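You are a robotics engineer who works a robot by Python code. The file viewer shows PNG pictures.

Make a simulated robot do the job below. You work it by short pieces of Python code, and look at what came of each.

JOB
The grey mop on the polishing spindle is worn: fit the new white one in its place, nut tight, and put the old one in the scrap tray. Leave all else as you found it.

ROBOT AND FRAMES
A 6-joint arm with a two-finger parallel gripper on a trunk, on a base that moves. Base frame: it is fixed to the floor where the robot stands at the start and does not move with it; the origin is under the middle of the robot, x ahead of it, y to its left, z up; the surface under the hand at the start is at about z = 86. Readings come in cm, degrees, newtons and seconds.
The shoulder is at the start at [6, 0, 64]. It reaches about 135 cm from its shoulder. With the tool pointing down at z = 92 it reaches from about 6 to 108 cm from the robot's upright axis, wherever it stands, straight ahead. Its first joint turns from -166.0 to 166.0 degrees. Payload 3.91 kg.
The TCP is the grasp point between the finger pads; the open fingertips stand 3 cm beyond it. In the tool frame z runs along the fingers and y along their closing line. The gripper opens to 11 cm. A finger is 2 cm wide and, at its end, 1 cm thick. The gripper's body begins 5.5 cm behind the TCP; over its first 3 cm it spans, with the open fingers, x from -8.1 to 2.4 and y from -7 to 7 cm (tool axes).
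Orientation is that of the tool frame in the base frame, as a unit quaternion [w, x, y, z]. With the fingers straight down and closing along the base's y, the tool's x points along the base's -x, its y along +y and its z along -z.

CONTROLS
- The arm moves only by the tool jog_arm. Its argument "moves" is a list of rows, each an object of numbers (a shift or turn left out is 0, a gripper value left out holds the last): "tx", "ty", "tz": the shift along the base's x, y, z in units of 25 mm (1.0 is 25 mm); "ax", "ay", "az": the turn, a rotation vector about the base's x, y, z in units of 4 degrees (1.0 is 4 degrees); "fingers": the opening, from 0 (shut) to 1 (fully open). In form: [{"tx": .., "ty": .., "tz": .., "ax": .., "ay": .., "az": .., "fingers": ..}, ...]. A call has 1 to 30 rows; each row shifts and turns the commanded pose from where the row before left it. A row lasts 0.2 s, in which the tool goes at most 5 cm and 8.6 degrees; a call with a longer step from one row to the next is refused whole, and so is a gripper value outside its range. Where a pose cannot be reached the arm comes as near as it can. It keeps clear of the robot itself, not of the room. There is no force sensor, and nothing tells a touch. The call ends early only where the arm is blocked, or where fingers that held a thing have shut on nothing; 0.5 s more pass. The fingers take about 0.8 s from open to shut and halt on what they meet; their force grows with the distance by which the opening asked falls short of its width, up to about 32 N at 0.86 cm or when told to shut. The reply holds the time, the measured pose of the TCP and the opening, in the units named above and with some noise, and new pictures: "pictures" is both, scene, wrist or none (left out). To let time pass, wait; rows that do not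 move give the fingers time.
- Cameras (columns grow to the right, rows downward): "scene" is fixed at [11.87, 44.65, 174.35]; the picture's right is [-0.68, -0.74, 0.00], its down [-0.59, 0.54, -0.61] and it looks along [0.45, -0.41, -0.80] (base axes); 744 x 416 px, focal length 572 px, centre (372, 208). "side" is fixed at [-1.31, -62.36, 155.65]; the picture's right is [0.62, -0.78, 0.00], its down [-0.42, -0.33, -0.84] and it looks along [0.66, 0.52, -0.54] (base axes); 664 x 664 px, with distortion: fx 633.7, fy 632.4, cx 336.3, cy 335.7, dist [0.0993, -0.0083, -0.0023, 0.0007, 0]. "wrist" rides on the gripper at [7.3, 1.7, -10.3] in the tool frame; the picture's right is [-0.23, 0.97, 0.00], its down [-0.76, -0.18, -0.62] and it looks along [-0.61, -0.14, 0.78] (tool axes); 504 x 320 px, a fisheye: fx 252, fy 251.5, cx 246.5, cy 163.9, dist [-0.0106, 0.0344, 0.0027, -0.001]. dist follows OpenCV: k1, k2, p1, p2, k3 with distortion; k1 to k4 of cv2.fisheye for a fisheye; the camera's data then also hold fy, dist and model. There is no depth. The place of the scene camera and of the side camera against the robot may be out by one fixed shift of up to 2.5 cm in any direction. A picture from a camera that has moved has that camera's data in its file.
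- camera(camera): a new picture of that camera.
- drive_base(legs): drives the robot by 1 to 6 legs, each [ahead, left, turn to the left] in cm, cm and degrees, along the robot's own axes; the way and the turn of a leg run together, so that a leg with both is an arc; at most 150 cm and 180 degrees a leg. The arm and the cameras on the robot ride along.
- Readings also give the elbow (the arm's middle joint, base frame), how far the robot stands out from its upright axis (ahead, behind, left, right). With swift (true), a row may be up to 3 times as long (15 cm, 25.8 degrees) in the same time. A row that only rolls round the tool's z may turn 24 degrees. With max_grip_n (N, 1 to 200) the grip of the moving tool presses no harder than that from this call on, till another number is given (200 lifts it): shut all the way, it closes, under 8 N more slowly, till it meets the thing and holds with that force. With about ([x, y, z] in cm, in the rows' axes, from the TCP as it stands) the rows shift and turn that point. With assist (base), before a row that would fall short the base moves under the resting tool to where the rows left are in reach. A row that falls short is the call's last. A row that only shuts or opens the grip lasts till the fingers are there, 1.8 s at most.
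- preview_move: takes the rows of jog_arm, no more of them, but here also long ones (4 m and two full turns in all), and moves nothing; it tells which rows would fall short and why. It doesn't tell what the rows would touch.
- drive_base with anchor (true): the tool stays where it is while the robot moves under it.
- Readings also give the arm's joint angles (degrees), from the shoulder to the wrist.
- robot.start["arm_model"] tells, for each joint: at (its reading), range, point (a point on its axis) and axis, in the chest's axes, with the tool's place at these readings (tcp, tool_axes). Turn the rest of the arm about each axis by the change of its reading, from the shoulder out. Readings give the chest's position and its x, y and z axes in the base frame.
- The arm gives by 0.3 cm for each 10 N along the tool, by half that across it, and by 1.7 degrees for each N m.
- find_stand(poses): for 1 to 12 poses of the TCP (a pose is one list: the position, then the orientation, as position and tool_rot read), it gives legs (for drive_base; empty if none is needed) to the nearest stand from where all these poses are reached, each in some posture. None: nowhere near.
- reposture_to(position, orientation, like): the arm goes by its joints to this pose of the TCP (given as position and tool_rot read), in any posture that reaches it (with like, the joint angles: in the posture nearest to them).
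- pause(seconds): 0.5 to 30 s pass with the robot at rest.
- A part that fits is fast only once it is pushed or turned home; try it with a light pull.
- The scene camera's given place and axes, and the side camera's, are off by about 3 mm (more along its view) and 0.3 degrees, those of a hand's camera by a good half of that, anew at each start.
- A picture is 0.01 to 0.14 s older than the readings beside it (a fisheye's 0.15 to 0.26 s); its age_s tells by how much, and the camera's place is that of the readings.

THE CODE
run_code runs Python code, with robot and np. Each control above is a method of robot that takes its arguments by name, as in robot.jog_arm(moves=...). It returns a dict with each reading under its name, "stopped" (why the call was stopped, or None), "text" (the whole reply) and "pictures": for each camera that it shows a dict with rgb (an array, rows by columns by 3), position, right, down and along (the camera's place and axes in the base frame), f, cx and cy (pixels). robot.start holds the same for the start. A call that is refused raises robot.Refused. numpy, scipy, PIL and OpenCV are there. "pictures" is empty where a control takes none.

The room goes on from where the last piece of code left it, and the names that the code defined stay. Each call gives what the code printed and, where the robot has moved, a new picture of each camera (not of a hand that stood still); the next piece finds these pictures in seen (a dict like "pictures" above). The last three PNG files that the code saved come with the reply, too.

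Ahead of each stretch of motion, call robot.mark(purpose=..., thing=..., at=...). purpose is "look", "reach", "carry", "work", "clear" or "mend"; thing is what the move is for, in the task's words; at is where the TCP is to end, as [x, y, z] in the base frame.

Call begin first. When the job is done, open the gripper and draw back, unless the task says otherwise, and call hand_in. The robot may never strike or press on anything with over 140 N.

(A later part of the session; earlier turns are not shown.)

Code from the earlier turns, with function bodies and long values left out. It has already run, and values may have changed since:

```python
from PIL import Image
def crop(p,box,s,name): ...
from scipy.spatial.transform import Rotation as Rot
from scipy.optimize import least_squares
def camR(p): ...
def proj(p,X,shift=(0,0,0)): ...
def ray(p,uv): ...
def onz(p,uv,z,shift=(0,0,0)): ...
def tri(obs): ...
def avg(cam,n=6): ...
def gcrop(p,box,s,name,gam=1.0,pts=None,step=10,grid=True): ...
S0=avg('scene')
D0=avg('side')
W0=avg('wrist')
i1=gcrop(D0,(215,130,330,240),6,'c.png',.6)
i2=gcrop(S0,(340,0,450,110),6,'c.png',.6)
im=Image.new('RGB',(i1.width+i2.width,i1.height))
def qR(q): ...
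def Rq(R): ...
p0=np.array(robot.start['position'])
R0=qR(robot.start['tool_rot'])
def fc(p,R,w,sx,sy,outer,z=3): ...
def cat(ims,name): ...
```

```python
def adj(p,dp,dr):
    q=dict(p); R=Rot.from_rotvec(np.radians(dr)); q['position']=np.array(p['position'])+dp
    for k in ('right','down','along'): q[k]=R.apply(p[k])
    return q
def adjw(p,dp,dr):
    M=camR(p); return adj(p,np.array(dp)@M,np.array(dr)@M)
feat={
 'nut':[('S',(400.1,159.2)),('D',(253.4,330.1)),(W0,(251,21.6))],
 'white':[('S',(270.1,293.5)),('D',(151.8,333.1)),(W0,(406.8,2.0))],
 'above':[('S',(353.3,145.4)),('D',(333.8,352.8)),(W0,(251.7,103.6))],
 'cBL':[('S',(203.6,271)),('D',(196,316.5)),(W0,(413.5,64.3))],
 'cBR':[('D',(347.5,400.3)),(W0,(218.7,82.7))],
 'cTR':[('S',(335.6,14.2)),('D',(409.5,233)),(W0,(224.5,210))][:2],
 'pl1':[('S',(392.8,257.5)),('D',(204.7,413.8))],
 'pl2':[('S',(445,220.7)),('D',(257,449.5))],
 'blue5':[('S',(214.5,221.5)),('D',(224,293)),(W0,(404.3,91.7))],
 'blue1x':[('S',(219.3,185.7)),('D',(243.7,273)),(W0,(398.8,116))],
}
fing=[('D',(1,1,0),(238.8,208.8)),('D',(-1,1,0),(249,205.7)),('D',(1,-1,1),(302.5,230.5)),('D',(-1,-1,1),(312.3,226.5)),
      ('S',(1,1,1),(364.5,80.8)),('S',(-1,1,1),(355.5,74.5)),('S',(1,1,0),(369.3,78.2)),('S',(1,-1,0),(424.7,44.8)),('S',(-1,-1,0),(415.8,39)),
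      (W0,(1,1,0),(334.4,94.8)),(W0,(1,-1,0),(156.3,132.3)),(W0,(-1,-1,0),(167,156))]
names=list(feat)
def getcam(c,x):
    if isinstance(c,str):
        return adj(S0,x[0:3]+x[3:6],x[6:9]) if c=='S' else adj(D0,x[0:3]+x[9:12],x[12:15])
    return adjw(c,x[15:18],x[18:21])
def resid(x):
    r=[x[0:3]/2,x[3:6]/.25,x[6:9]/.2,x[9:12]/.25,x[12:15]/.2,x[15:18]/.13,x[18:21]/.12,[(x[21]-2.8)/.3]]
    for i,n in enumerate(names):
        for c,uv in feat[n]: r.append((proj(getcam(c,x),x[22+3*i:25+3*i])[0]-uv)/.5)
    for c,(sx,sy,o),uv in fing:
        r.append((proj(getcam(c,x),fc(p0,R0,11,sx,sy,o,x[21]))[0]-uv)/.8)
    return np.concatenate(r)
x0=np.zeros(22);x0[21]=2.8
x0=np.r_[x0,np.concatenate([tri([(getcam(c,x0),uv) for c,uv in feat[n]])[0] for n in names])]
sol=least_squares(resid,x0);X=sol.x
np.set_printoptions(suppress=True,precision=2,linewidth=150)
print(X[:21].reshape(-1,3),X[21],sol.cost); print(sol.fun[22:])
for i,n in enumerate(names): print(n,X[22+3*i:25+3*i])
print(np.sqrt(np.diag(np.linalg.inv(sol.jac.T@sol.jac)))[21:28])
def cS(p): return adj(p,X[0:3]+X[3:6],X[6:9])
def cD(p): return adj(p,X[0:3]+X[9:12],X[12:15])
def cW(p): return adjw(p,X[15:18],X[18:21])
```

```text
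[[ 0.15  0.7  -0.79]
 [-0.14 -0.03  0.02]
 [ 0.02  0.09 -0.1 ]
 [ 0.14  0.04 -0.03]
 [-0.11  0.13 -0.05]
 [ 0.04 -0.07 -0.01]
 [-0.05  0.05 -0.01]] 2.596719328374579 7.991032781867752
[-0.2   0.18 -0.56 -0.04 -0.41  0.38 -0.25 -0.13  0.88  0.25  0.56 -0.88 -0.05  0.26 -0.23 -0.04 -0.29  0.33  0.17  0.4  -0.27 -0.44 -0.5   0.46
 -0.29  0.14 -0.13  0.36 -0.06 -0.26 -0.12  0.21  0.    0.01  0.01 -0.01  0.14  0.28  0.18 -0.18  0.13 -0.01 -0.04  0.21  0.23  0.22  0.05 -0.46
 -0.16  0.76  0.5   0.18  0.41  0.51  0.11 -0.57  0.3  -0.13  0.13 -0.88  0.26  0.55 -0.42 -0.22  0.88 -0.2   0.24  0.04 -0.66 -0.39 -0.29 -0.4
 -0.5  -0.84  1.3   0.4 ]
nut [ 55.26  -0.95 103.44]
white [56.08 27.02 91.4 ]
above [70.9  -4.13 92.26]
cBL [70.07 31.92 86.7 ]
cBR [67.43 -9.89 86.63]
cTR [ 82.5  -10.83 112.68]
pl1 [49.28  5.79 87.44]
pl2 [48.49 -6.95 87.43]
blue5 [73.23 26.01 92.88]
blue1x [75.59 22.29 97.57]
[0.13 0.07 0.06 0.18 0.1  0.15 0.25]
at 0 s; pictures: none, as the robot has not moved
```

```python
from scipy.ndimage import map_coordinates, gaussian_filter
def circ(c,r,n=(0,0,1),N=90):
    n=np.array(n,float);n/=np.linalg.norm(n);a=np.cross([0,1,0],n);a/=np.linalg.norm(a);b=np.cross(n,a)
    t=np.linspace(0,2*np.pi,N,endpoint=False)
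    return np.array(c,float)+r*(np.outer(np.cos(t),a)+np.outer(np.sin(t),b))
S=cS(S0);D=cD(D0);W=cW(W0)
SP=np.array([55.26,-0.95]);WM=np.array([56.08,27.02])
def ext(p,c,r):
    u=proj(p,circ(c,r,N=720)); return np.array([u[:,0].min(),u[:,0].max(),u[:,1].min(),u[:,1].max()])
def fitext(xy,obs,r=None,z0=95):
    def f(v): return np.array([ext(p,[*xy,v[0]],r or v[1])[k]-val for p,k,val in obs]+[1e-4*(v[1]-3)])
    s=least_squares(f,[z0,3]); return s.x,s.fun[:-1]
print('nut top',fitext(SP,[(S,0,387.7),(S,1,412.6),(S,2,150),(D,0,239.7),(D,1,267.1),(D,2,323.2),(D,3,337.2),(W,0,233.3),(W,1,269)]))
print('nut bot',fitext(SP,[(S,3,173.7),(D,3,345.3)],r=2.0))
print('washer top',fitext(SP,[(S,0,382.7),(S,1,416.4),(S,3,181.5),(D,0,235.9),(D,1,272.7),(D,3,353)]))
print('washer bot',fitext(SP,[(S,3,184.4),(D,3,357.6)],r=2.8))
print('grey top',fitext(SP,[(S,0,355.4),(S,1,443.4),(S,2,141.3),(S,3,207),(D,0,205.7),(D,1,303.2),(D,3,377)]))
print('grey bot',fitext(SP,[(S,3,215.3),(D,3,388.7)],r=7.4))
print('brown top',fitext(SP,[(S,3,224.5),(D,3,401.5)],r=7.4))
print('brown bot',fitext(SP,[(S,3,231.8),(D,3,413)],r=7.4))
print('white top',fitext(WM,[(S,0,223.4),(S,1,316.9),(S,2,254.4),(S,3,337.5),(D,0,108.7),(D,1,193.6),(D,2,312.6),(D,3,356.5)]))
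print('white bot',fitext(WM,[(S,3,342.6),(D,3,366.3)],r=7.4))
print('tab',onz(D,[(169,370.3),(178.5,364),(163.5,365)],86.5))
T=[tri([(S,a),(D,b)]) for a,b in [((376,95),(431.5,368.5)),((468.5,129.5),(402,449)),((506.5,68.5),(560,487.5)),((420,39),(566.5,394.5))]]
for t in T: print(t)
print('plate bottom',tri([(S,(392.8,260.3)),(D,(204.9,417.8))]), tri([(S,(444.7,223.5)),(D,(257.2,454.3))]))
print(onz(D,[(25,361),(662,421)],86.5),onz(S,[(607,180),(434,20)],86.5))
```

```text
nut top (array([103.44,   2.06]), array([-0.18, -0.1 ,  0.08, -0.26, -0.39, -0.2 ,  0.15, -0.36, -0.41]))
nut bot (array([102.03,   3.  ]), array([ 0.4 , -0.29]))
washer top (array([101.12,   2.82]), array([-0.03, -0.14, -0.03, -0.23, -0.13,  0.04]))
washer bot (array([100.29,   3.  ]), array([ 0.17, -0.12]))
grey top (array([100.06,   7.43]), array([-0.06, -0.2 , -0.46,  0.62,  0.03, -0.54, -0.1 ]))
grey bot (array([97.9,  3. ]), array([ 0.12, -0.08]))
brown top (array([95.44,  3.  ]), array([-0.39,  0.26]))
brown bot (array([93.25,  3.  ]), array([-0.24,  0.15]))
white top (array([91.33,  7.54]), array([-0.46, -0.3 , -0.06, -0.44,  0.2 ,  0.53,  0.26,  0.09]))
white bot (array([89.1,  3. ]), array([-0.35,  0.2 ]))
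tab [[54.35 21.24 86.5 ]
 [56.73 21.46 86.5 ]
 [54.82 23.36 86.5 ]]
(array([ 80.05, -18.71,  90.31]), [0.08, 0.08])
(array([ 59.89, -25.8 ,  90.07]), [0.0, 0.0])
(array([ 66.97, -46.62,  90.05]), [0.03, 0.03])
(array([ 87.32, -39.59,  90.31]), [0.07, 0.07])
plate bottom (array([49.22,  5.82, 86.61]), [0.01, 0.01]) (array([48.45, -6.97, 86.51]), [0.05, 0.05])
[[ 40.13  44.07  86.5 ]
 [ 95.1  -52.63  86.5 ]] [[ 33.95 -38.54  86.5 ]
 [ 93.95 -51.77  86.5 ]]
at 0 s; pictures: none, as the robot has not moved
```

```python
from scipy.spatial.transform import Slerp
AM=robot.start['arm_model']
JI=[0,1,3,4,5,6]
CH=[np.array(robot.start['chest position']),np.array(robot.start['chest axes']).T]
def fk(q,ch=None,full=False):
    ch=ch or CH
    R=np.eye(3);t=np.zeros(3);pts=[]
    for i in range(7):
        pts.append(R@np.array(AM['point'][i])+t)
        if i==2: continue
        a=np.array(AM['axis'][i]);a=a/np.linalg.norm(a);p=np.array(AM['point'][i])
        Ri=Rot.from_rotvec(a*np.radians(q[i]-AM['at'][i])).as_matrix()
        t=R@(p-Ri@p)+t;R=R@Ri
    P_=ch[1]@(R@np.array(AM['tcp'])+t)+ch[0]; RR=Rot.from_matrix(ch[1]@R@np.array(AM['tool_axes']).T)
    if full: return P_,RR,[ch[1]@p+ch[0] for p in pts]
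    return P_,RR
def ik(P_,R,q0,ch=None):
    q0=np.array(q0,float)
    def f(v):
        q=np.zeros(7);q[JI]=v;p,r=fk(q,ch);return np.r_[p-P_,np.degrees((r*R.inv()).as_rotvec())*.5,1e-4*(v-q0[JI])]
    s=least_squares(f,q0[JI]);q=np.zeros(7);q[JI]=s.x;return q,np.abs(s.fun[:6]).max()
RD=Rot.from_matrix([[-1,0,0],[0,1,0],[0,0,-1]])
def Rz(a): return Rot.from_euler('z',a,degrees=True)
def down(yaw): return Rz(yaw)*RD
cmd={'p':p0.copy(),'R':R0,'f':1.0}
last={}
def rows_from(poses,start=None):
    p,R=start or (cmd['p'],cmd['R']);rows=[]
    for P_,R_,f in poses:
        d=(np.array(P_)-p)/2.5;a=np.degrees((R_*R.inv()).as_rotvec())/4
        row=dict(tx=float(d[0]),ty=float(d[1]),tz=float(d[2]),ax=float(a[0]),ay=float(a[1]),az=float(a[2]))
        if f is not None: row['fingers']=float(np.clip(f,0,1))
        rows.append(row);p,R=np.array(P_,float),R_
    return rows
def ease(n,ramp=.3):
    t=(np.arange(n)+.5)/n;v=np.minimum(1,np.minimum(t,1-t)/ramp+.15) if ramp>0 else np.ones(n);return np.cumsum(v)/v.sum()
def seg(P1=None,R1=None,f=None,v=3.5,w=8.0,start=None,n=None,ramp=.3,f0=None):
    p,R=start or (cmd['p'],cmd['R']);p=np.array(p,float)
    P1=p if P1 is None else np.array(P1,float);R1=R if R1 is None else R1
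    rv=(R1*R.inv()).as_rotvec();L=np.linalg.norm(P1-p);A=np.degrees(np.linalg.norm(rv))
    if n is None:
        n=1
        while True:
            m=np.diff(np.r_[0,ease(n,ramp)]).max()
            if m*L<=v+1e-9 and m*A<=w+1e-9: break
            n+=1
    return [(p+(P1-p)*s,Rot.from_rotvec(rv*s)*R,f if (f0 is None or f is None) else f0+(f-f0)*s) for s in ease(n,ramp)]
def end(ps): return (ps[-1][0],ps[-1][1])
def report(r):
    e=np.array(r['position'])-cmd['p'];a=np.degrees((qR(r['tool_rot'])*cmd['R'].inv()).as_rotvec())
    print('t',r['clock'],'pos',np.array(r['position']),'err',e,'rerr',a,'w',r['width'],'q',np.array(r['joint angles']),'STOP '+str(r['stopped']) if r['stopped'] else '')
def go(poses,**kw):
    global last
    for i in range(0,len(poses),30):
        ch=poses[i:i+30]
        r=robot.jog_arm(moves=rows_from(ch),**kw);last=r
        cmd['p'],cmd['R']=np.array(ch[-1][0],float),ch[-1][1]
        report(r)
        if r['stopped']:
            print(r['text']);cmd['p'],cmd['R']=np.array(r['position']),qR(r['tool_rot']);raise RuntimeError('stopped')
    return r
def prev(poses):
    k=max(1,int(np.ceil(len(poses)/30)));ps=poses[::-1][::k][::-1]
    r=robot.preview_move(moves=rows_from(ps));print(r['text']);return r
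print(np.array([robot.camera(camera='wrist')['pictures']['wrist']['position'] for i in range(5)]))
a=seg([*SP,108.5],down(-162),f=.6,w=8.5,ramp=.15)
print(len(a));prev(a)
b=a[::4]+[a[-1]]+[([*SP,104.2],down(-162+k*20),None) for k in range(17)]
prev(b)
print(ik(np.array([*SP,104.2]),down(-162),[0,0,0,90,0,90,160]))
```

```text
[[ 52.01  -0.81 133.93]
 [ 52.01  -0.81 133.93]
 [ 52.01  -0.81 133.93]
 [ 52.01  -0.81 133.93]
 [ 52.01  -0.81 133.93]]
22
every row is in reach
every row is in reach
(array([  1.21,  -9.9 ,   0.  , 103.04,  -0.  ,  86.86, 160.78]), np.float64(2.098329119275e-07))
at 0 s; pictures: scene, wrist, side
```

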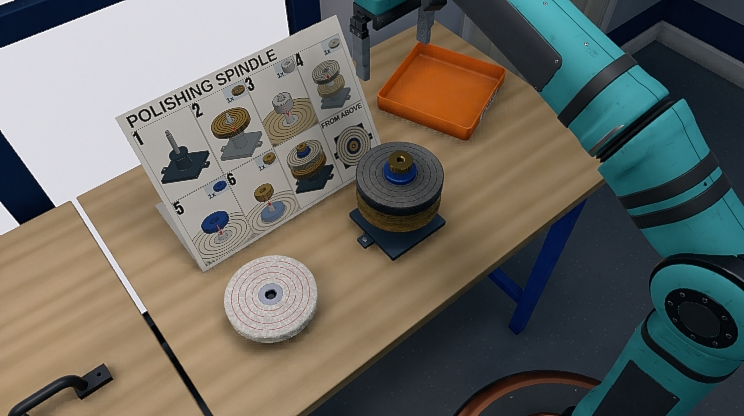

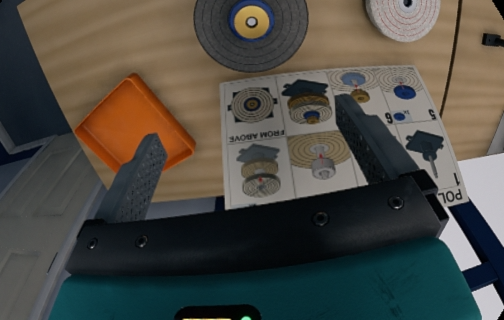

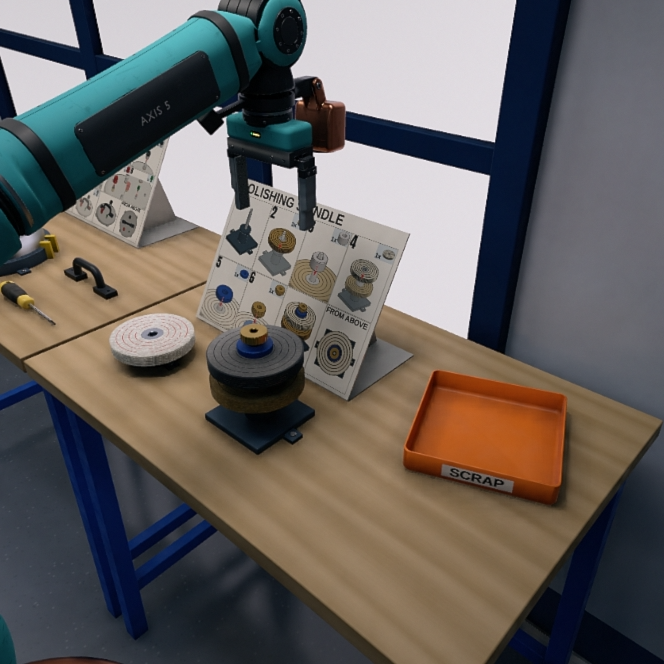

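```python
robot.mark(purpose='reach',thing='nut',at=[*SP,104.2])
r=go(a)
def snap(n=4):
    return dict(S=avg('scene',n),D=avg('side',n),W=avg('wrist',n),p=np.array(last['position']),R=qR(last['tool_rot']),w=last['width'],cp=cmd['p'].copy(),cR=cmd['R'])
s1=snap()
W1=cW(s1['W'])
pts=np.r_[circ([*SP,103.44],2.06),circ([*SP,101.12],2.82),circ([*SP,100.06],7.43,N=180)]
gcrop(W1,(120,0,400,220),4,'a.png',.7,pts=proj(W1,pts),step=20)
def fpts(s):
    return np.array([fc(s['p'],s['R'],s['w'],sx,sy,o,2.6) for sx in (1,-1) for sy in (1,-1) for o in (0,1)])
cat([gcrop(s1['S'],(350,90,450,200),7,'b.png',.7,pts=proj(S,fpts(s1))),gcrop(s1['D'],(205,260,305,370),7,'b.png',.7,pts=proj(D,fpts(s1)))],'b.png')
```

```text
t 5.5 pos [ 55.18  -1.01 108.74] err [-0.08 -0.06  0.24] rerr [-0.   -0.    0.19] w 6.58 q [  1.1  -9.7   0.   98.2   0.   91.6 160.8]
at 6 s; pictures: scene, wrist, side, a.png, b.png
```

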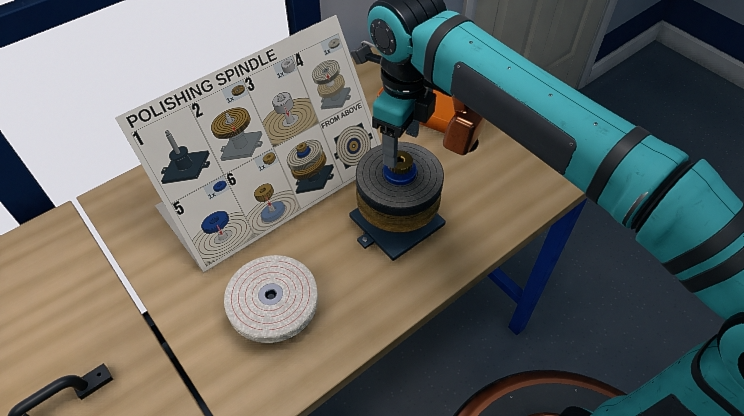

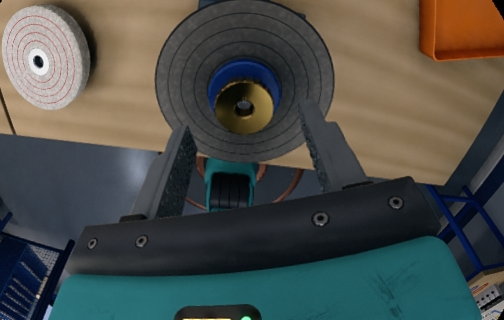

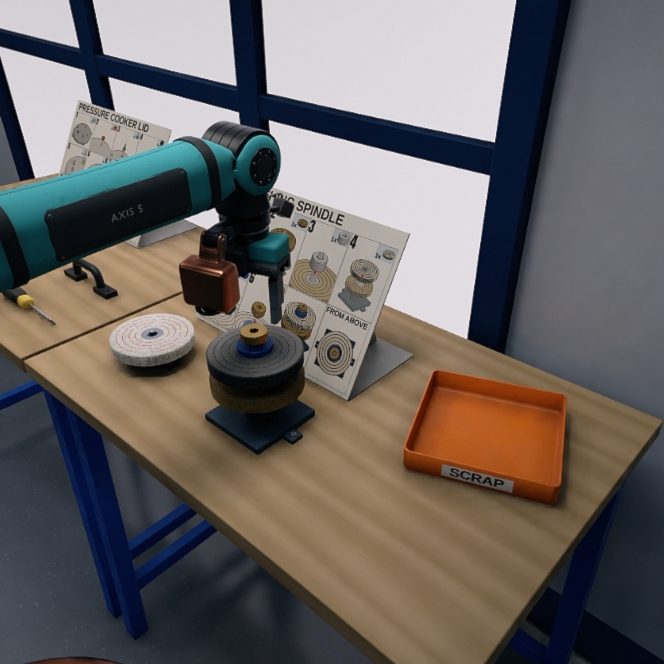

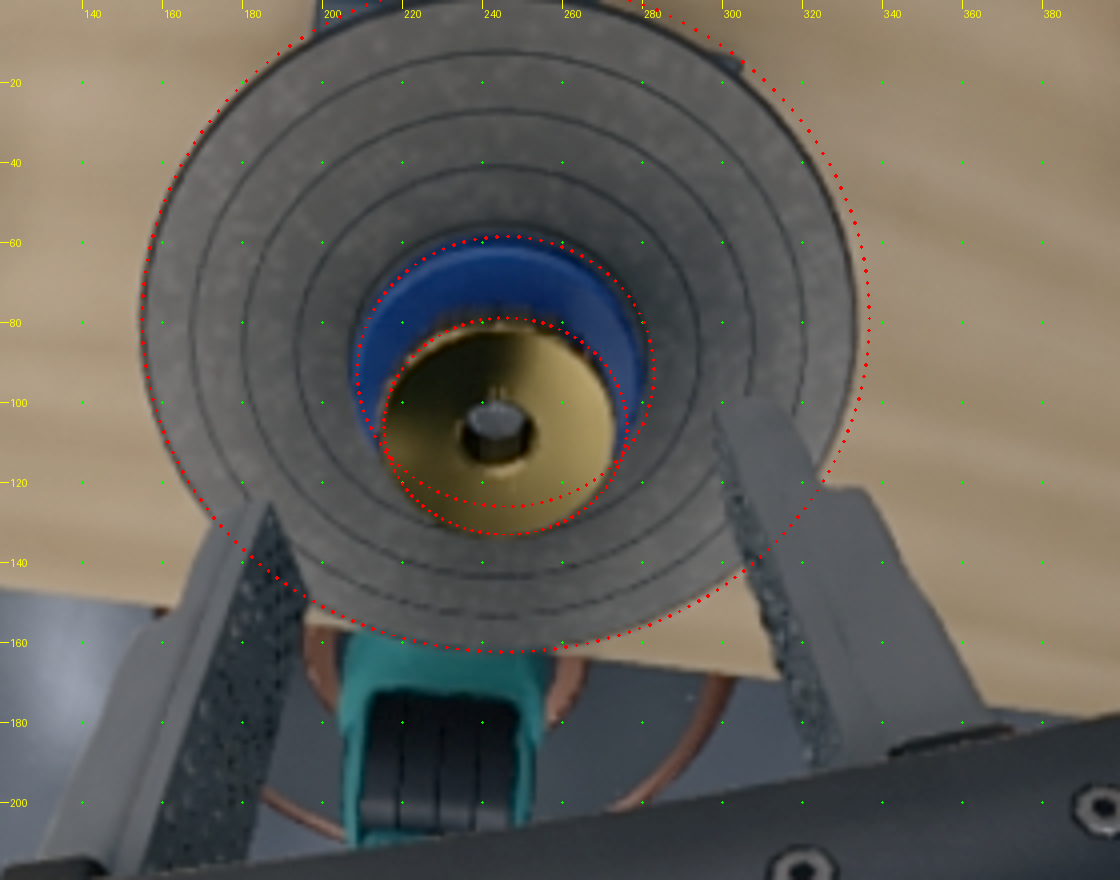

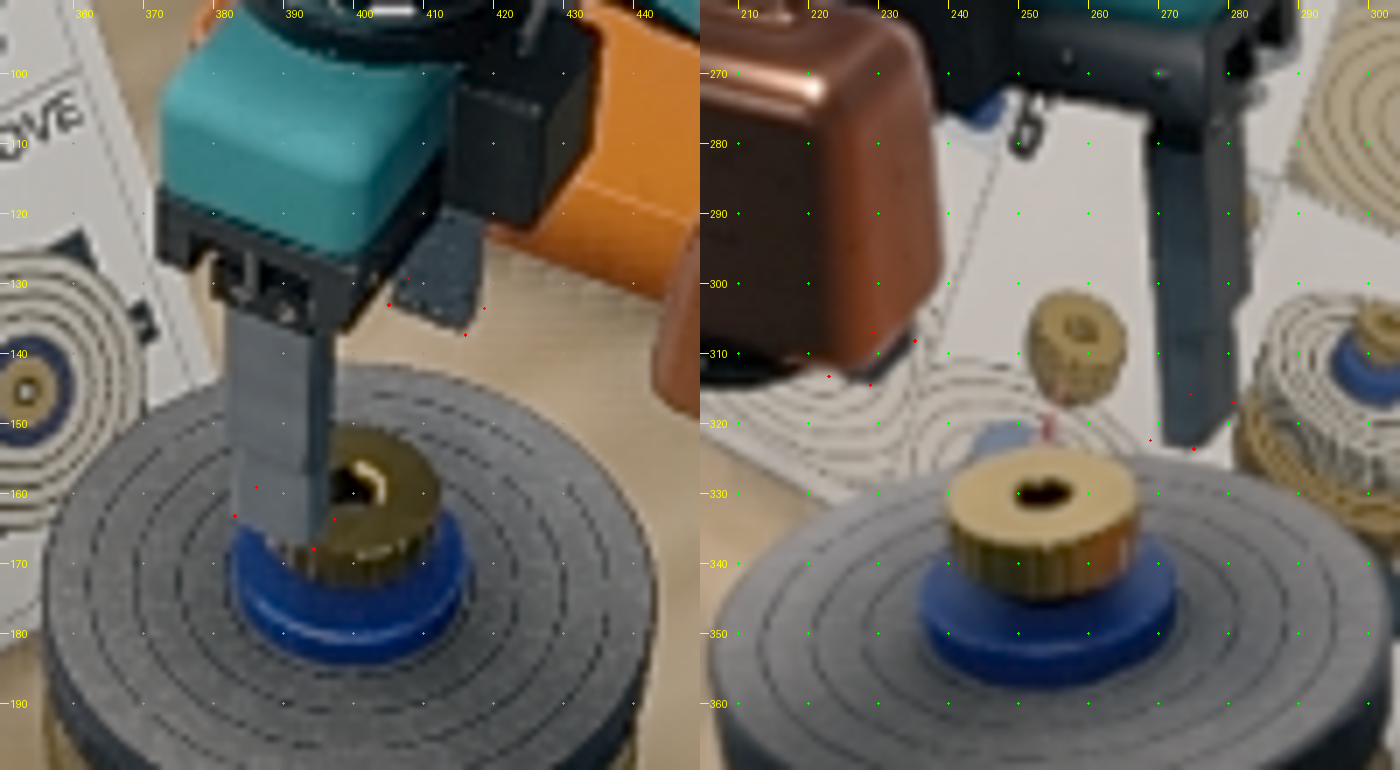

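```python
cat([gcrop(W1,(0,0,100,120),7,'a.png',.8,pts=proj(W1,np.r_[circ([*WM,91.35],7.5),circ([*WM,91.35],2),circ([*WM,91.35],.9,N=20)])),gcrop(W1,(200,50,290,140),9,'a.png',.6)],'a.png')
print(s1['W']['position'],s1['p']+s1['R'].apply([7.3,1.7,-10.3]))
print(last['text'])
print(fk(last['joint angles'])[0],fk(robot.start['joint angles'])[0])
```

```text
[ 62.66  -0.3  118.93] [ 62.65  -0.35 119.04]
clock: 5.5
position: [55.18, -1.01, 108.74]
tool_rot: [0.0, 0.987, 0.158, 0.0]
width: 6.58
joint angles: [1.1, -9.7, 0.0, 98.2, 0.0, 91.6, 160.8]
elbow: [0.63, -0.03, 123.34]
joints allow a turn about the tool's z of: [10.0, -330.0]
robot x, y, heading: [0.25, 0.04, 0.2]
stands out: [65.4, 30.5, 30.5, 30.5]
chest position: [6.16, 0.1, 63.82]
chest axes: [[1.0, 0.0, -0.0021], [0.0, 1.0, 0.0], [0.0021, 0.0, 1.0]]
[ 55.12  -0.85 108.66] [ 58.95  -2.49 123.59]
at 6 s; pictures: a.png
```

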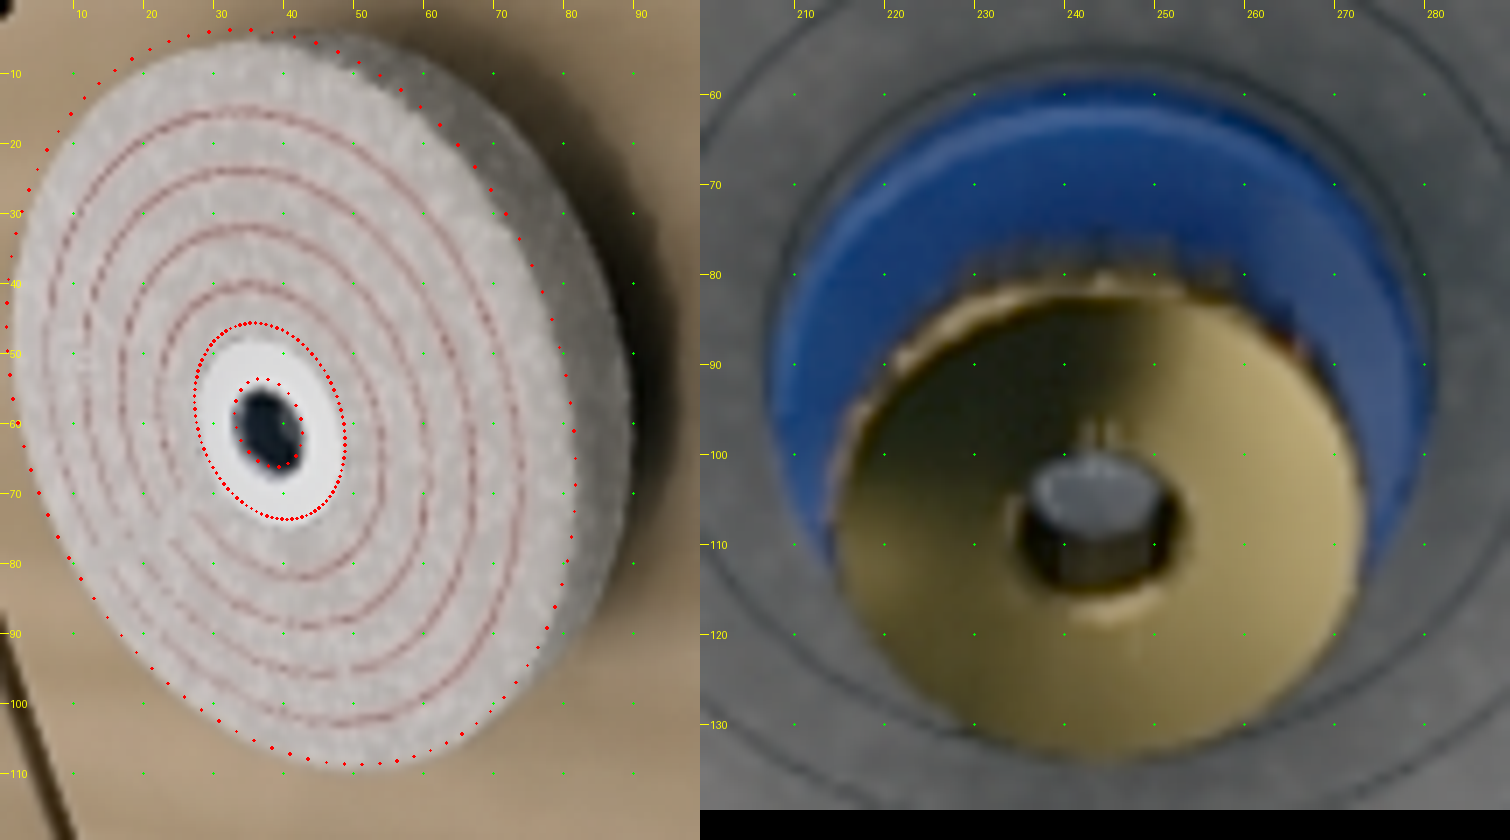

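```python
CT=np.array([7.26,1.69,-10.3])
RWT=Rot.from_matrix(np.array([(R0.inv()*Rot.from_matrix(camR(W0).T)).as_matrix(),(s1['R'].inv()*Rot.from_matrix(camR(s1['W']).T)).as_matrix()])).mean()
def tcpw(w):
    R=Rot.from_matrix(camR(w).T)*RWT.inv();return np.array(w['position'])-R.apply(CT),R
print(tcpw(W0)[0],tcpw(s1['W'])[0])
feat['nut'].append((s1['W'],(244.0,108.3)));feat['white'].append((s1['W'],(37.8,61.2)))
A0=(*tcpw(W0),11.0);A1=(*tcpw(s1['W']),6.6)
fing2=[(c,k,uv,A0) for c,k,uv in fing]+[('S',(-1,-1,1),(394.3,167.8),A1),('S',(1,-1,1),(383.2,163.3),A1),('S',(-1,1,0),(415.8,137),A1),('S',(1,1,0),(405.3,133),A1),('D',(-1,1,1),(275.5,323.6),A1),('D',(1,1,1),(281,317.8),A1),('D',(1,-1,0),(235.3,308.3),A1),
 (s1['W'],(1,1,0),(297.3,102.5),A1),(s1['W'],(1,-1,0),(187,124.8),A1)]
def resid(x):
    r=[x[0:3]/2,x[3:6]/.25,x[6:9]/.2,x[9:12]/.25,x[12:15]/.2,x[15:18]/.13,x[18:21]/.12,[(x[21]-2.7)/.3]]
    for i,n in enumerate(names):
        for c,uv in feat[n]: r.append((proj(getcam(c,x),x[22+3*i:25+3*i])[0]-uv)/.5)
    for c,(sx,sy,o),uv,A in fing2:
        r.append((proj(getcam(c,x),fc(*A,sx,sy,o,x[21]))[0]-uv)/.8)
    return np.concatenate(r)
sol=least_squares(resid,X);X=sol.x
print(X[:21].reshape(-1,3),X[21],sol.cost); print(sol.fun[22:])
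for i,n in enumerate(names): print(n,X[22+3*i:25+3*i])
S=cS(S0);D=cD(D0);W=cW(W0);W1=cW(s1['W'])
```

```text
[ 59.24  -2.48 123.61] [ 55.22  -0.94 108.64]
[[-0.07  0.66 -0.47]
 [-0.12  0.09  0.04]
 [ 0.11  0.16 -0.01]
 [ 0.12 -0.08 -0.04]
 [-0.16  0.22 -0.07]
 [ 0.1  -0.08 -0.07]
 [-0.01  0.04 -0.02]] 2.7096070565455936 14.469922176956151
[-0.01  0.13 -0.7  -0.14 -0.37  0.28  0.04 -0.12  0.18 -0.14  0.64  0.26  0.51 -1.25 -0.4  -0.58  0.12  0.2  -0.23  0.04 -0.09  0.41  0.2   0.41
 -0.3  -0.44 -0.51  0.51 -0.31  0.15 -0.13  0.38 -0.09 -0.38 -0.18  0.31  0.03  0.05  0.04 -0.04  0.17  0.35  0.22 -0.23  0.16  0.02 -0.06  0.21
  0.23  0.28  0.08 -0.42 -0.18  0.75  0.5   0.24  0.65  0.23  0.28 -0.85  0.34 -0.39  0.09 -1.14  0.4   0.09 -0.24 -0.65  1.   -0.65  0.13 -0.27
 -0.73 -0.67 -0.64  0.5  -0.44  0.07  1.38  1.18 -0.5   0.51 -0.57  0.29 -0.21  0.96 -0.6   0.6  -0.12  0.82  0.03 -0.12  0.44  0.57 -0.21 -1.39
  0.61 -0.46]
nut [ 55.21  -0.88 103.37]
white [55.99 27.19 91.26]
above [70.94 -4.07 92.07]
cBL [70.1  32.16 86.47]
cBR [67.43 -9.87 86.44]
cTR [ 82.63 -10.79 112.58]
pl1 [49.19  5.89 87.27]
pl2 [48.42 -6.89 87.25]
blue5 [73.28 26.21 92.68]
blue1x [75.65 22.48 97.4 ]
at 6 s; pictures: none, as the robot has not moved
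```

```python
cmd['p']=tcpw(s1['W'])[0]
SP=np.array([55.21,-0.9]);WM=np.array([55.99,27.19]);TZ=86.35
robot.mark(purpose='reach',thing='nut',at=[*SP,104.3])
a=seg([*SP,104.3],f=.55,v=1.5)
go(a+[(*end(a),0.0)])
s2=snap();print(tcpw(s2['W'])[0])
robot.mark(purpose='work',thing='nut',at=[*SP,104.35])
def roll(y0,y1,z0,z1,xy=None,w=20,ramp=.15,f=None):
    xy=SP if xy is None else xy
    n=1
    while np.diff(np.r_[0,ease(n,ramp)]).max()*abs(y1-y0)>w: n+=1
    return [(np.array([*xy,z0+(z1-z0)*s]),down(y0+(y1-y0)*s),f) for s in ease(n,ramp)]
go(roll(-162,-77,104.3,104.3,w=12))
s3=snap();print(tcpw(s3['W'])[0])
cat([gcrop(s['W'],(185,60,305,190),6,'a.png',.6) for s in (s2,s3)],'a.png')
cat([gcrop(s['D'],(220,300,290,370),10,'b.png',.6) for s in (s2,s3)],'b.png')
```

```text
t 7.6 pos [ 55.24  -0.86 104.4 ] err [0.03 0.04 0.1 ] rerr [-0.02  0.11  0.19] w 4.13 q [  1.  -10.    0.  102.9  -0.1  87.2 160.9] 
[ 55.23  -0.91 104.23]
t 9.7 pos [ 55.26  -0.88 104.43] err [0.05 0.02 0.13] rerr [-0.32 -0.04  0.24] w 4.13 q [  1.  -10.1   0.  102.9  -0.3  87.   75.8] 
[ 55.26  -0.83 104.39]
at 10 s; pictures: scene, wrist, side, a.png, b.png
```

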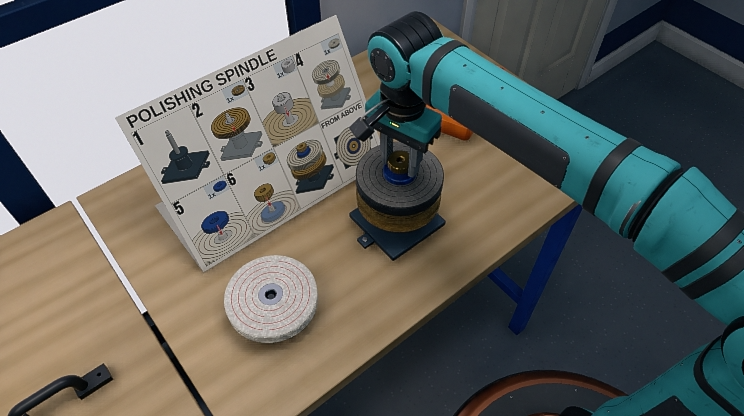

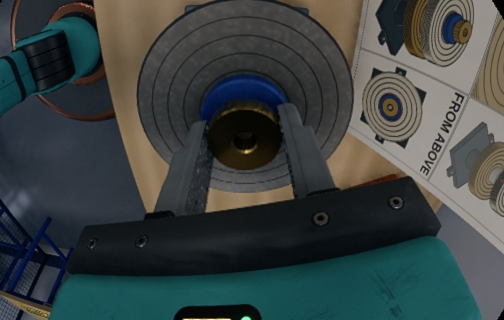

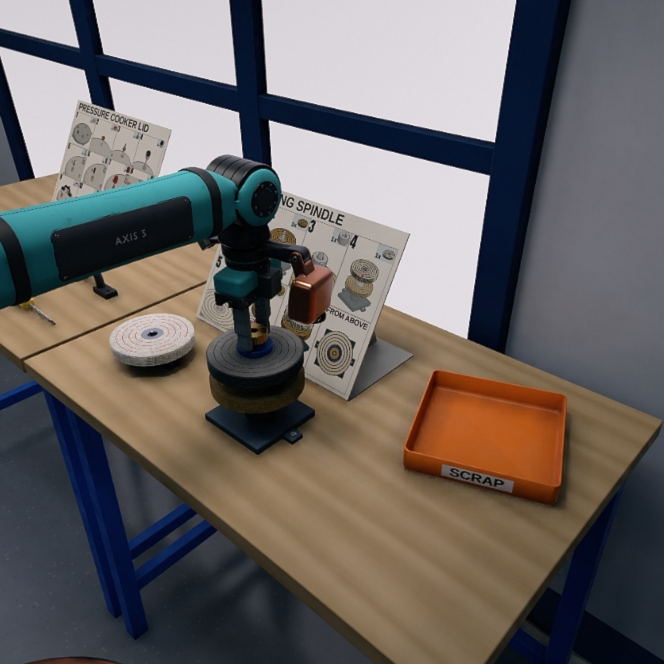

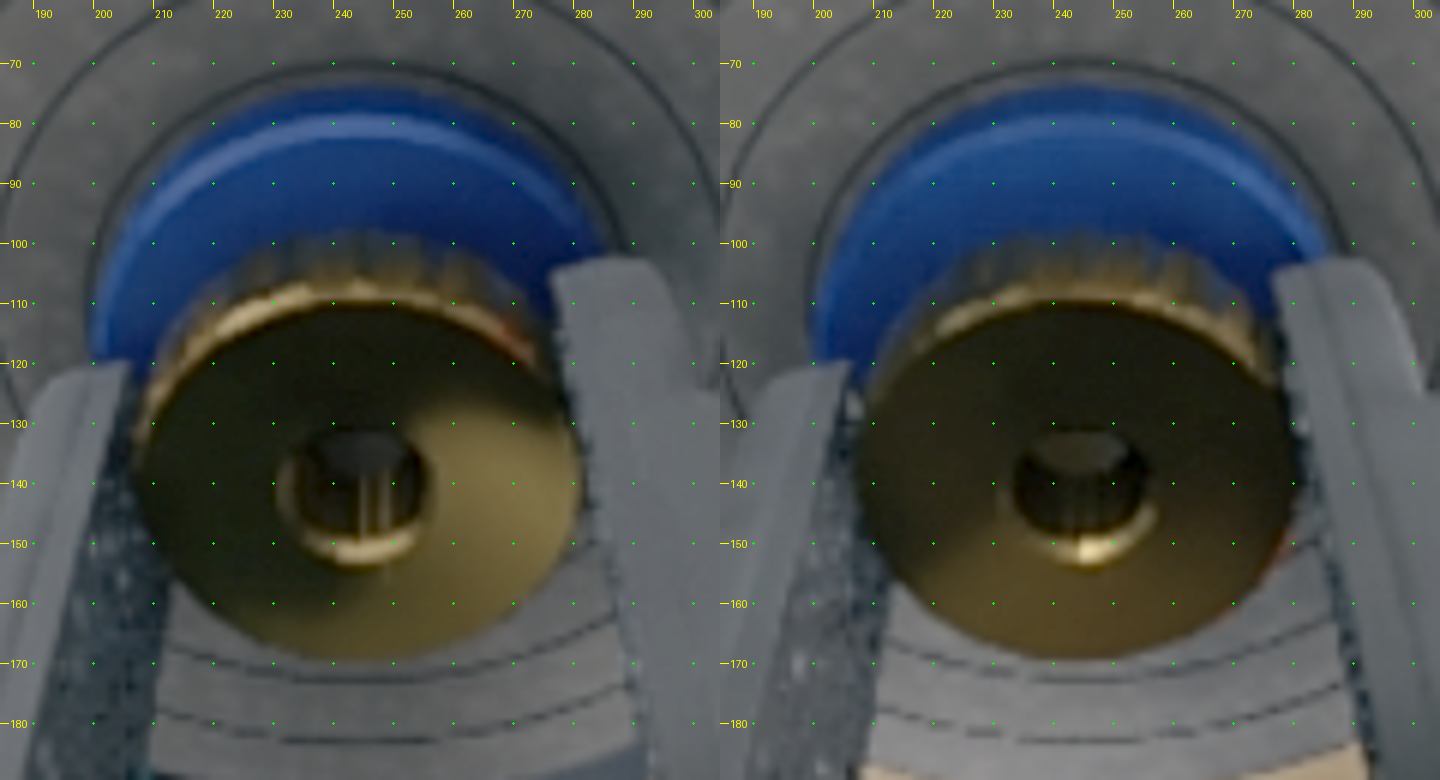

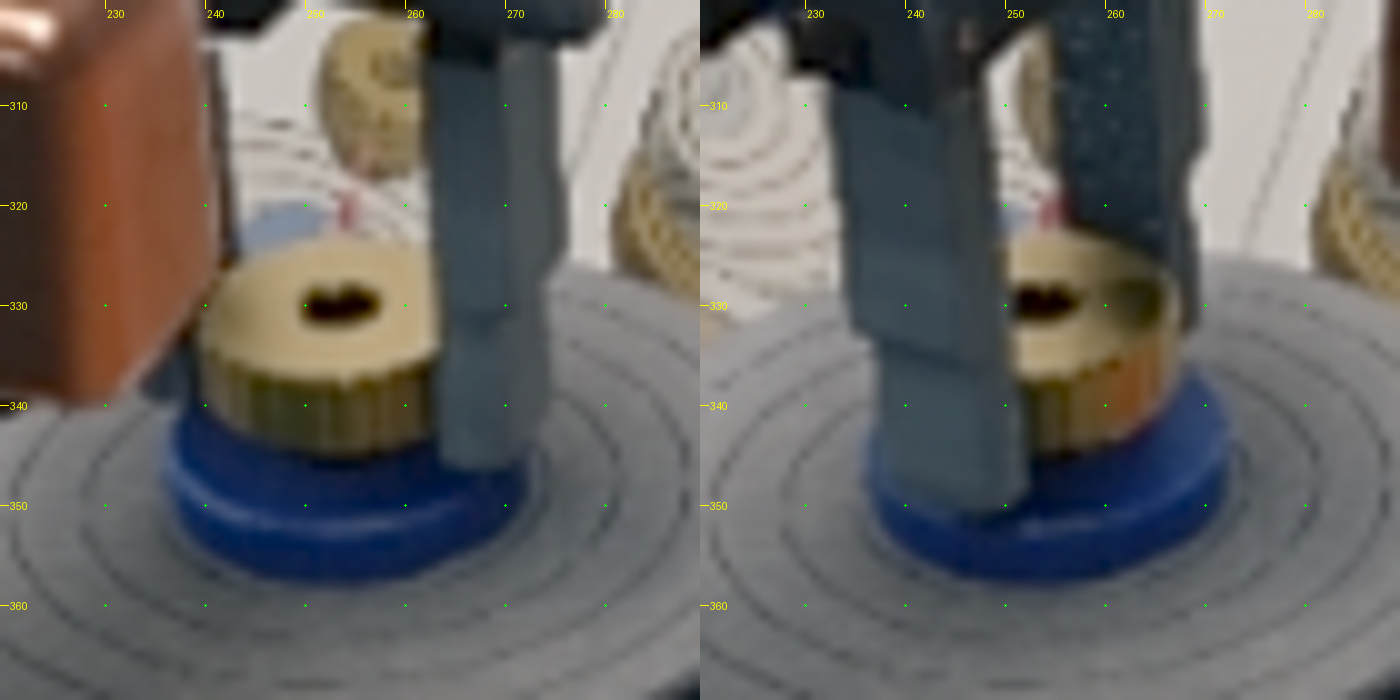

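```python
robot.mark(purpose='work',thing='nut',at=[*SP,104.75])
go(roll(-77,163,104.3,104.75,w=20))
s4=snap();print(tcpw(s4['W'])[0])
cat([gcrop(s['W'],(185,60,305,190),6,'a.png',.6) for s in (s2,s4)],'a.png')
cat([gcrop(s['D'],(220,300,290,370),10,'b.png',.6) for s in (s2,s4)],'b.png')
cat([gcrop(s['S'],(365,130,435,200),10,'c.png',.6) for s in (s2,s4)],'c.png')
```

```text
t 12.9 pos [ 55.27  -0.91 104.44] err [ 0.06 -0.01 -0.31] rerr [0.26 0.19 0.2 ] w 4.13 q [   1.2  -10.     0.   102.7    0.2   87.4 -164.5] 
[ 55.22  -0.88 104.56]
at 13 s; pictures: scene, wrist, side, a.png, b.png, c.png
```

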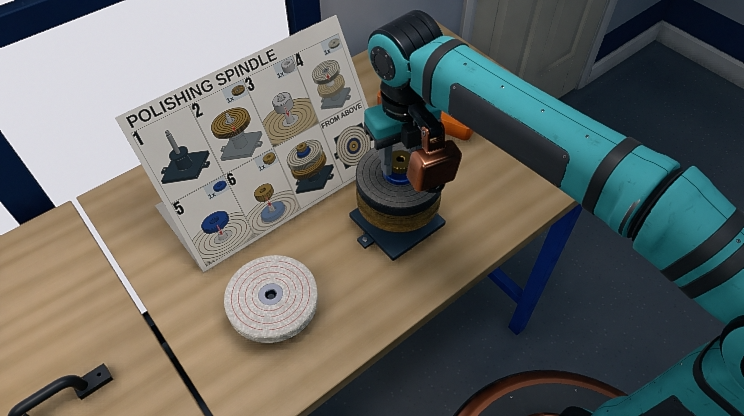

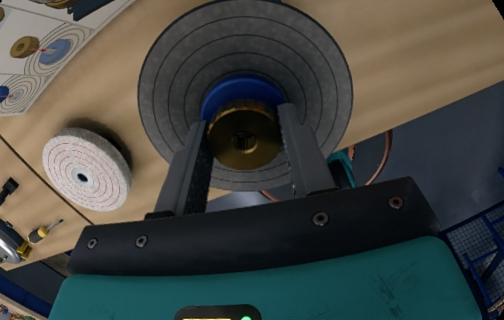

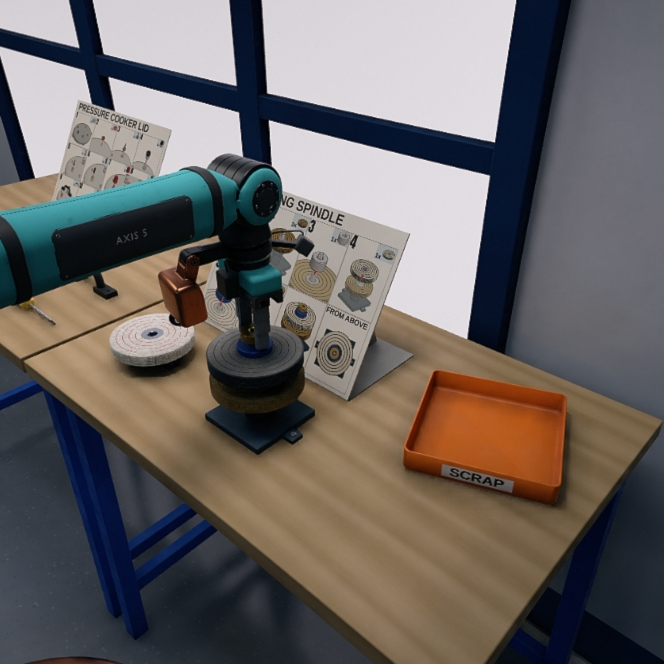

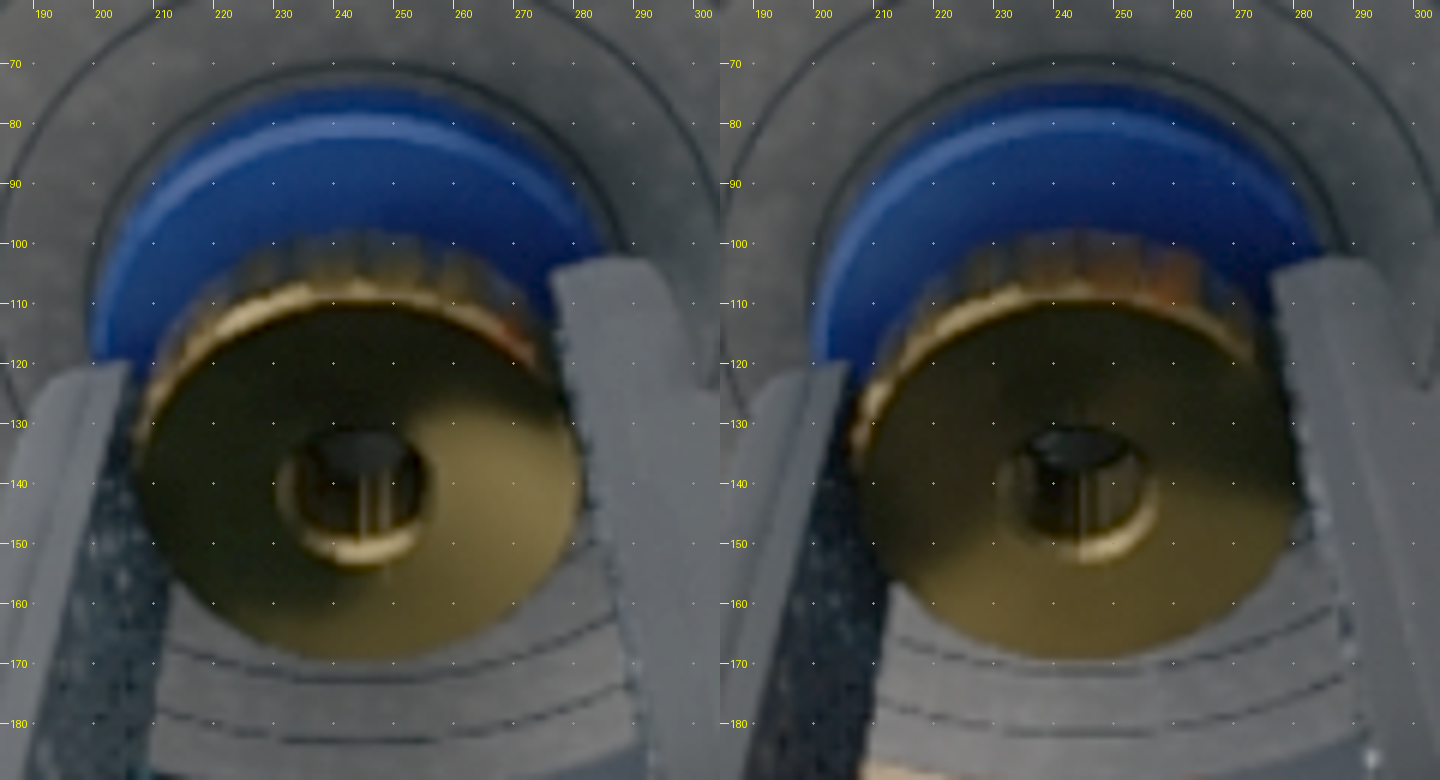

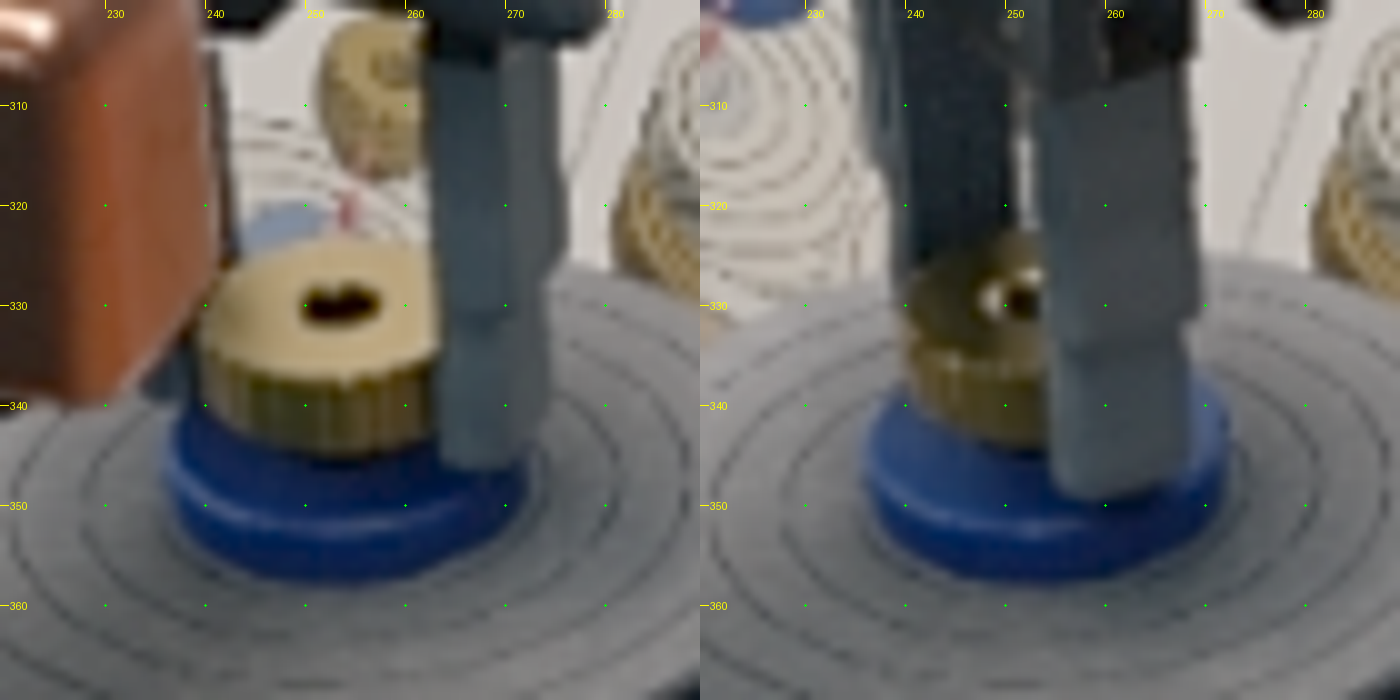

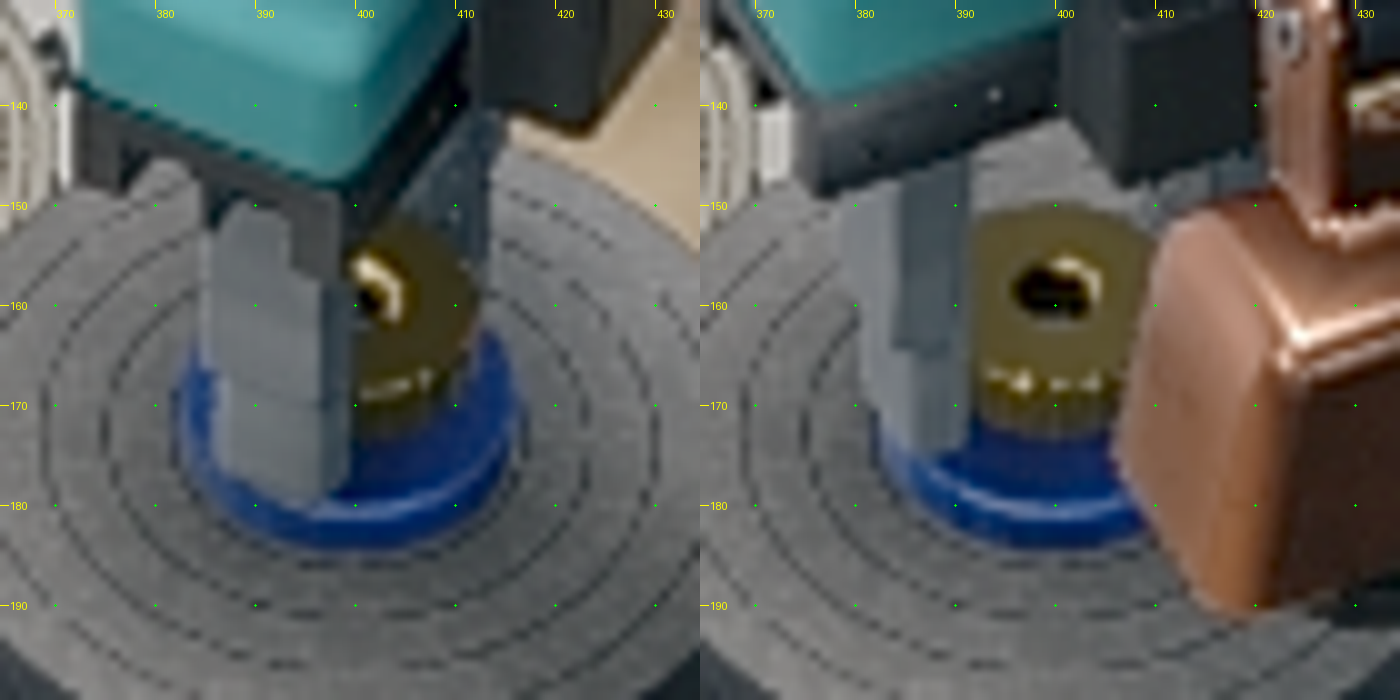

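```python
def ringv(w,lo=150,hi=195,u=(236,250)):
    g=w['rgb'].astype(float).mean(2)[:,u[0]:u[1]].mean(1);g=gaussian_filter(g,.6);d=g-gaussian_filter(g,2.5)
    out=[]
    for v in range(lo,hi):
        if d[v]<d[v-1] and d[v]<=d[v+1] and d[v]<-2: out.append(round(v+.5*(d[v-1]-d[v+1])/(d[v-1]-2*d[v]+d[v+1]),2))
    return np.array(out)
print(ringv(s2['W']),ringv(s3['W']),ringv(s4['W']))
def unstroke(z):
    robot.mark(purpose='work',thing='nut',at=[*SP,z+.48])
    go([(np.array([*SP,z]),cmd['R'],None),(np.array([*SP,z]),cmd['R'],.5)]+roll(163,-162,z,z,w=23)+[(np.array([*SP,z]),down(-162),None),(np.array([*SP,z]),down(-162),0.0)])
    go(roll(-162,163,z,z+.48,w=20))
    s=snap();print(tcpw(s['W'])[0],ringv(s['W']));return s
s5=unstroke(104.44)
cat([gcrop(s['D'],(220,300,290,370),10,'b.png',.6) for s in (s4,s5)],'b.png')
```

```text
[154.43 172.91 183.02 194.06] [154.48 168.14 172.99 182.94 191.33] [154.48 167.99 171.69 181.7  189.96]
t 18.1 pos [ 55.28  -0.91 104.42] err [ 0.07 -0.01 -0.02] rerr [ 0.1   0.13 -0.05] w 4.12 q [  1.2 -10.    0.  102.8   0.1  87.2 160.9] 
t 22.4 pos [ 55.19  -0.85 104.69] err [-0.02  0.05 -0.23] rerr [ 0.23 -0.03 -0.25] w 4.12 q [   1.2  -10.2    0.   102.7    0.2   87.2 -164. ] 
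[ 55.13  -0.85 104.71] [155.1  169.6  181.66 189.68]
at 22 s; pictures: scene, wrist, side, b.png
```

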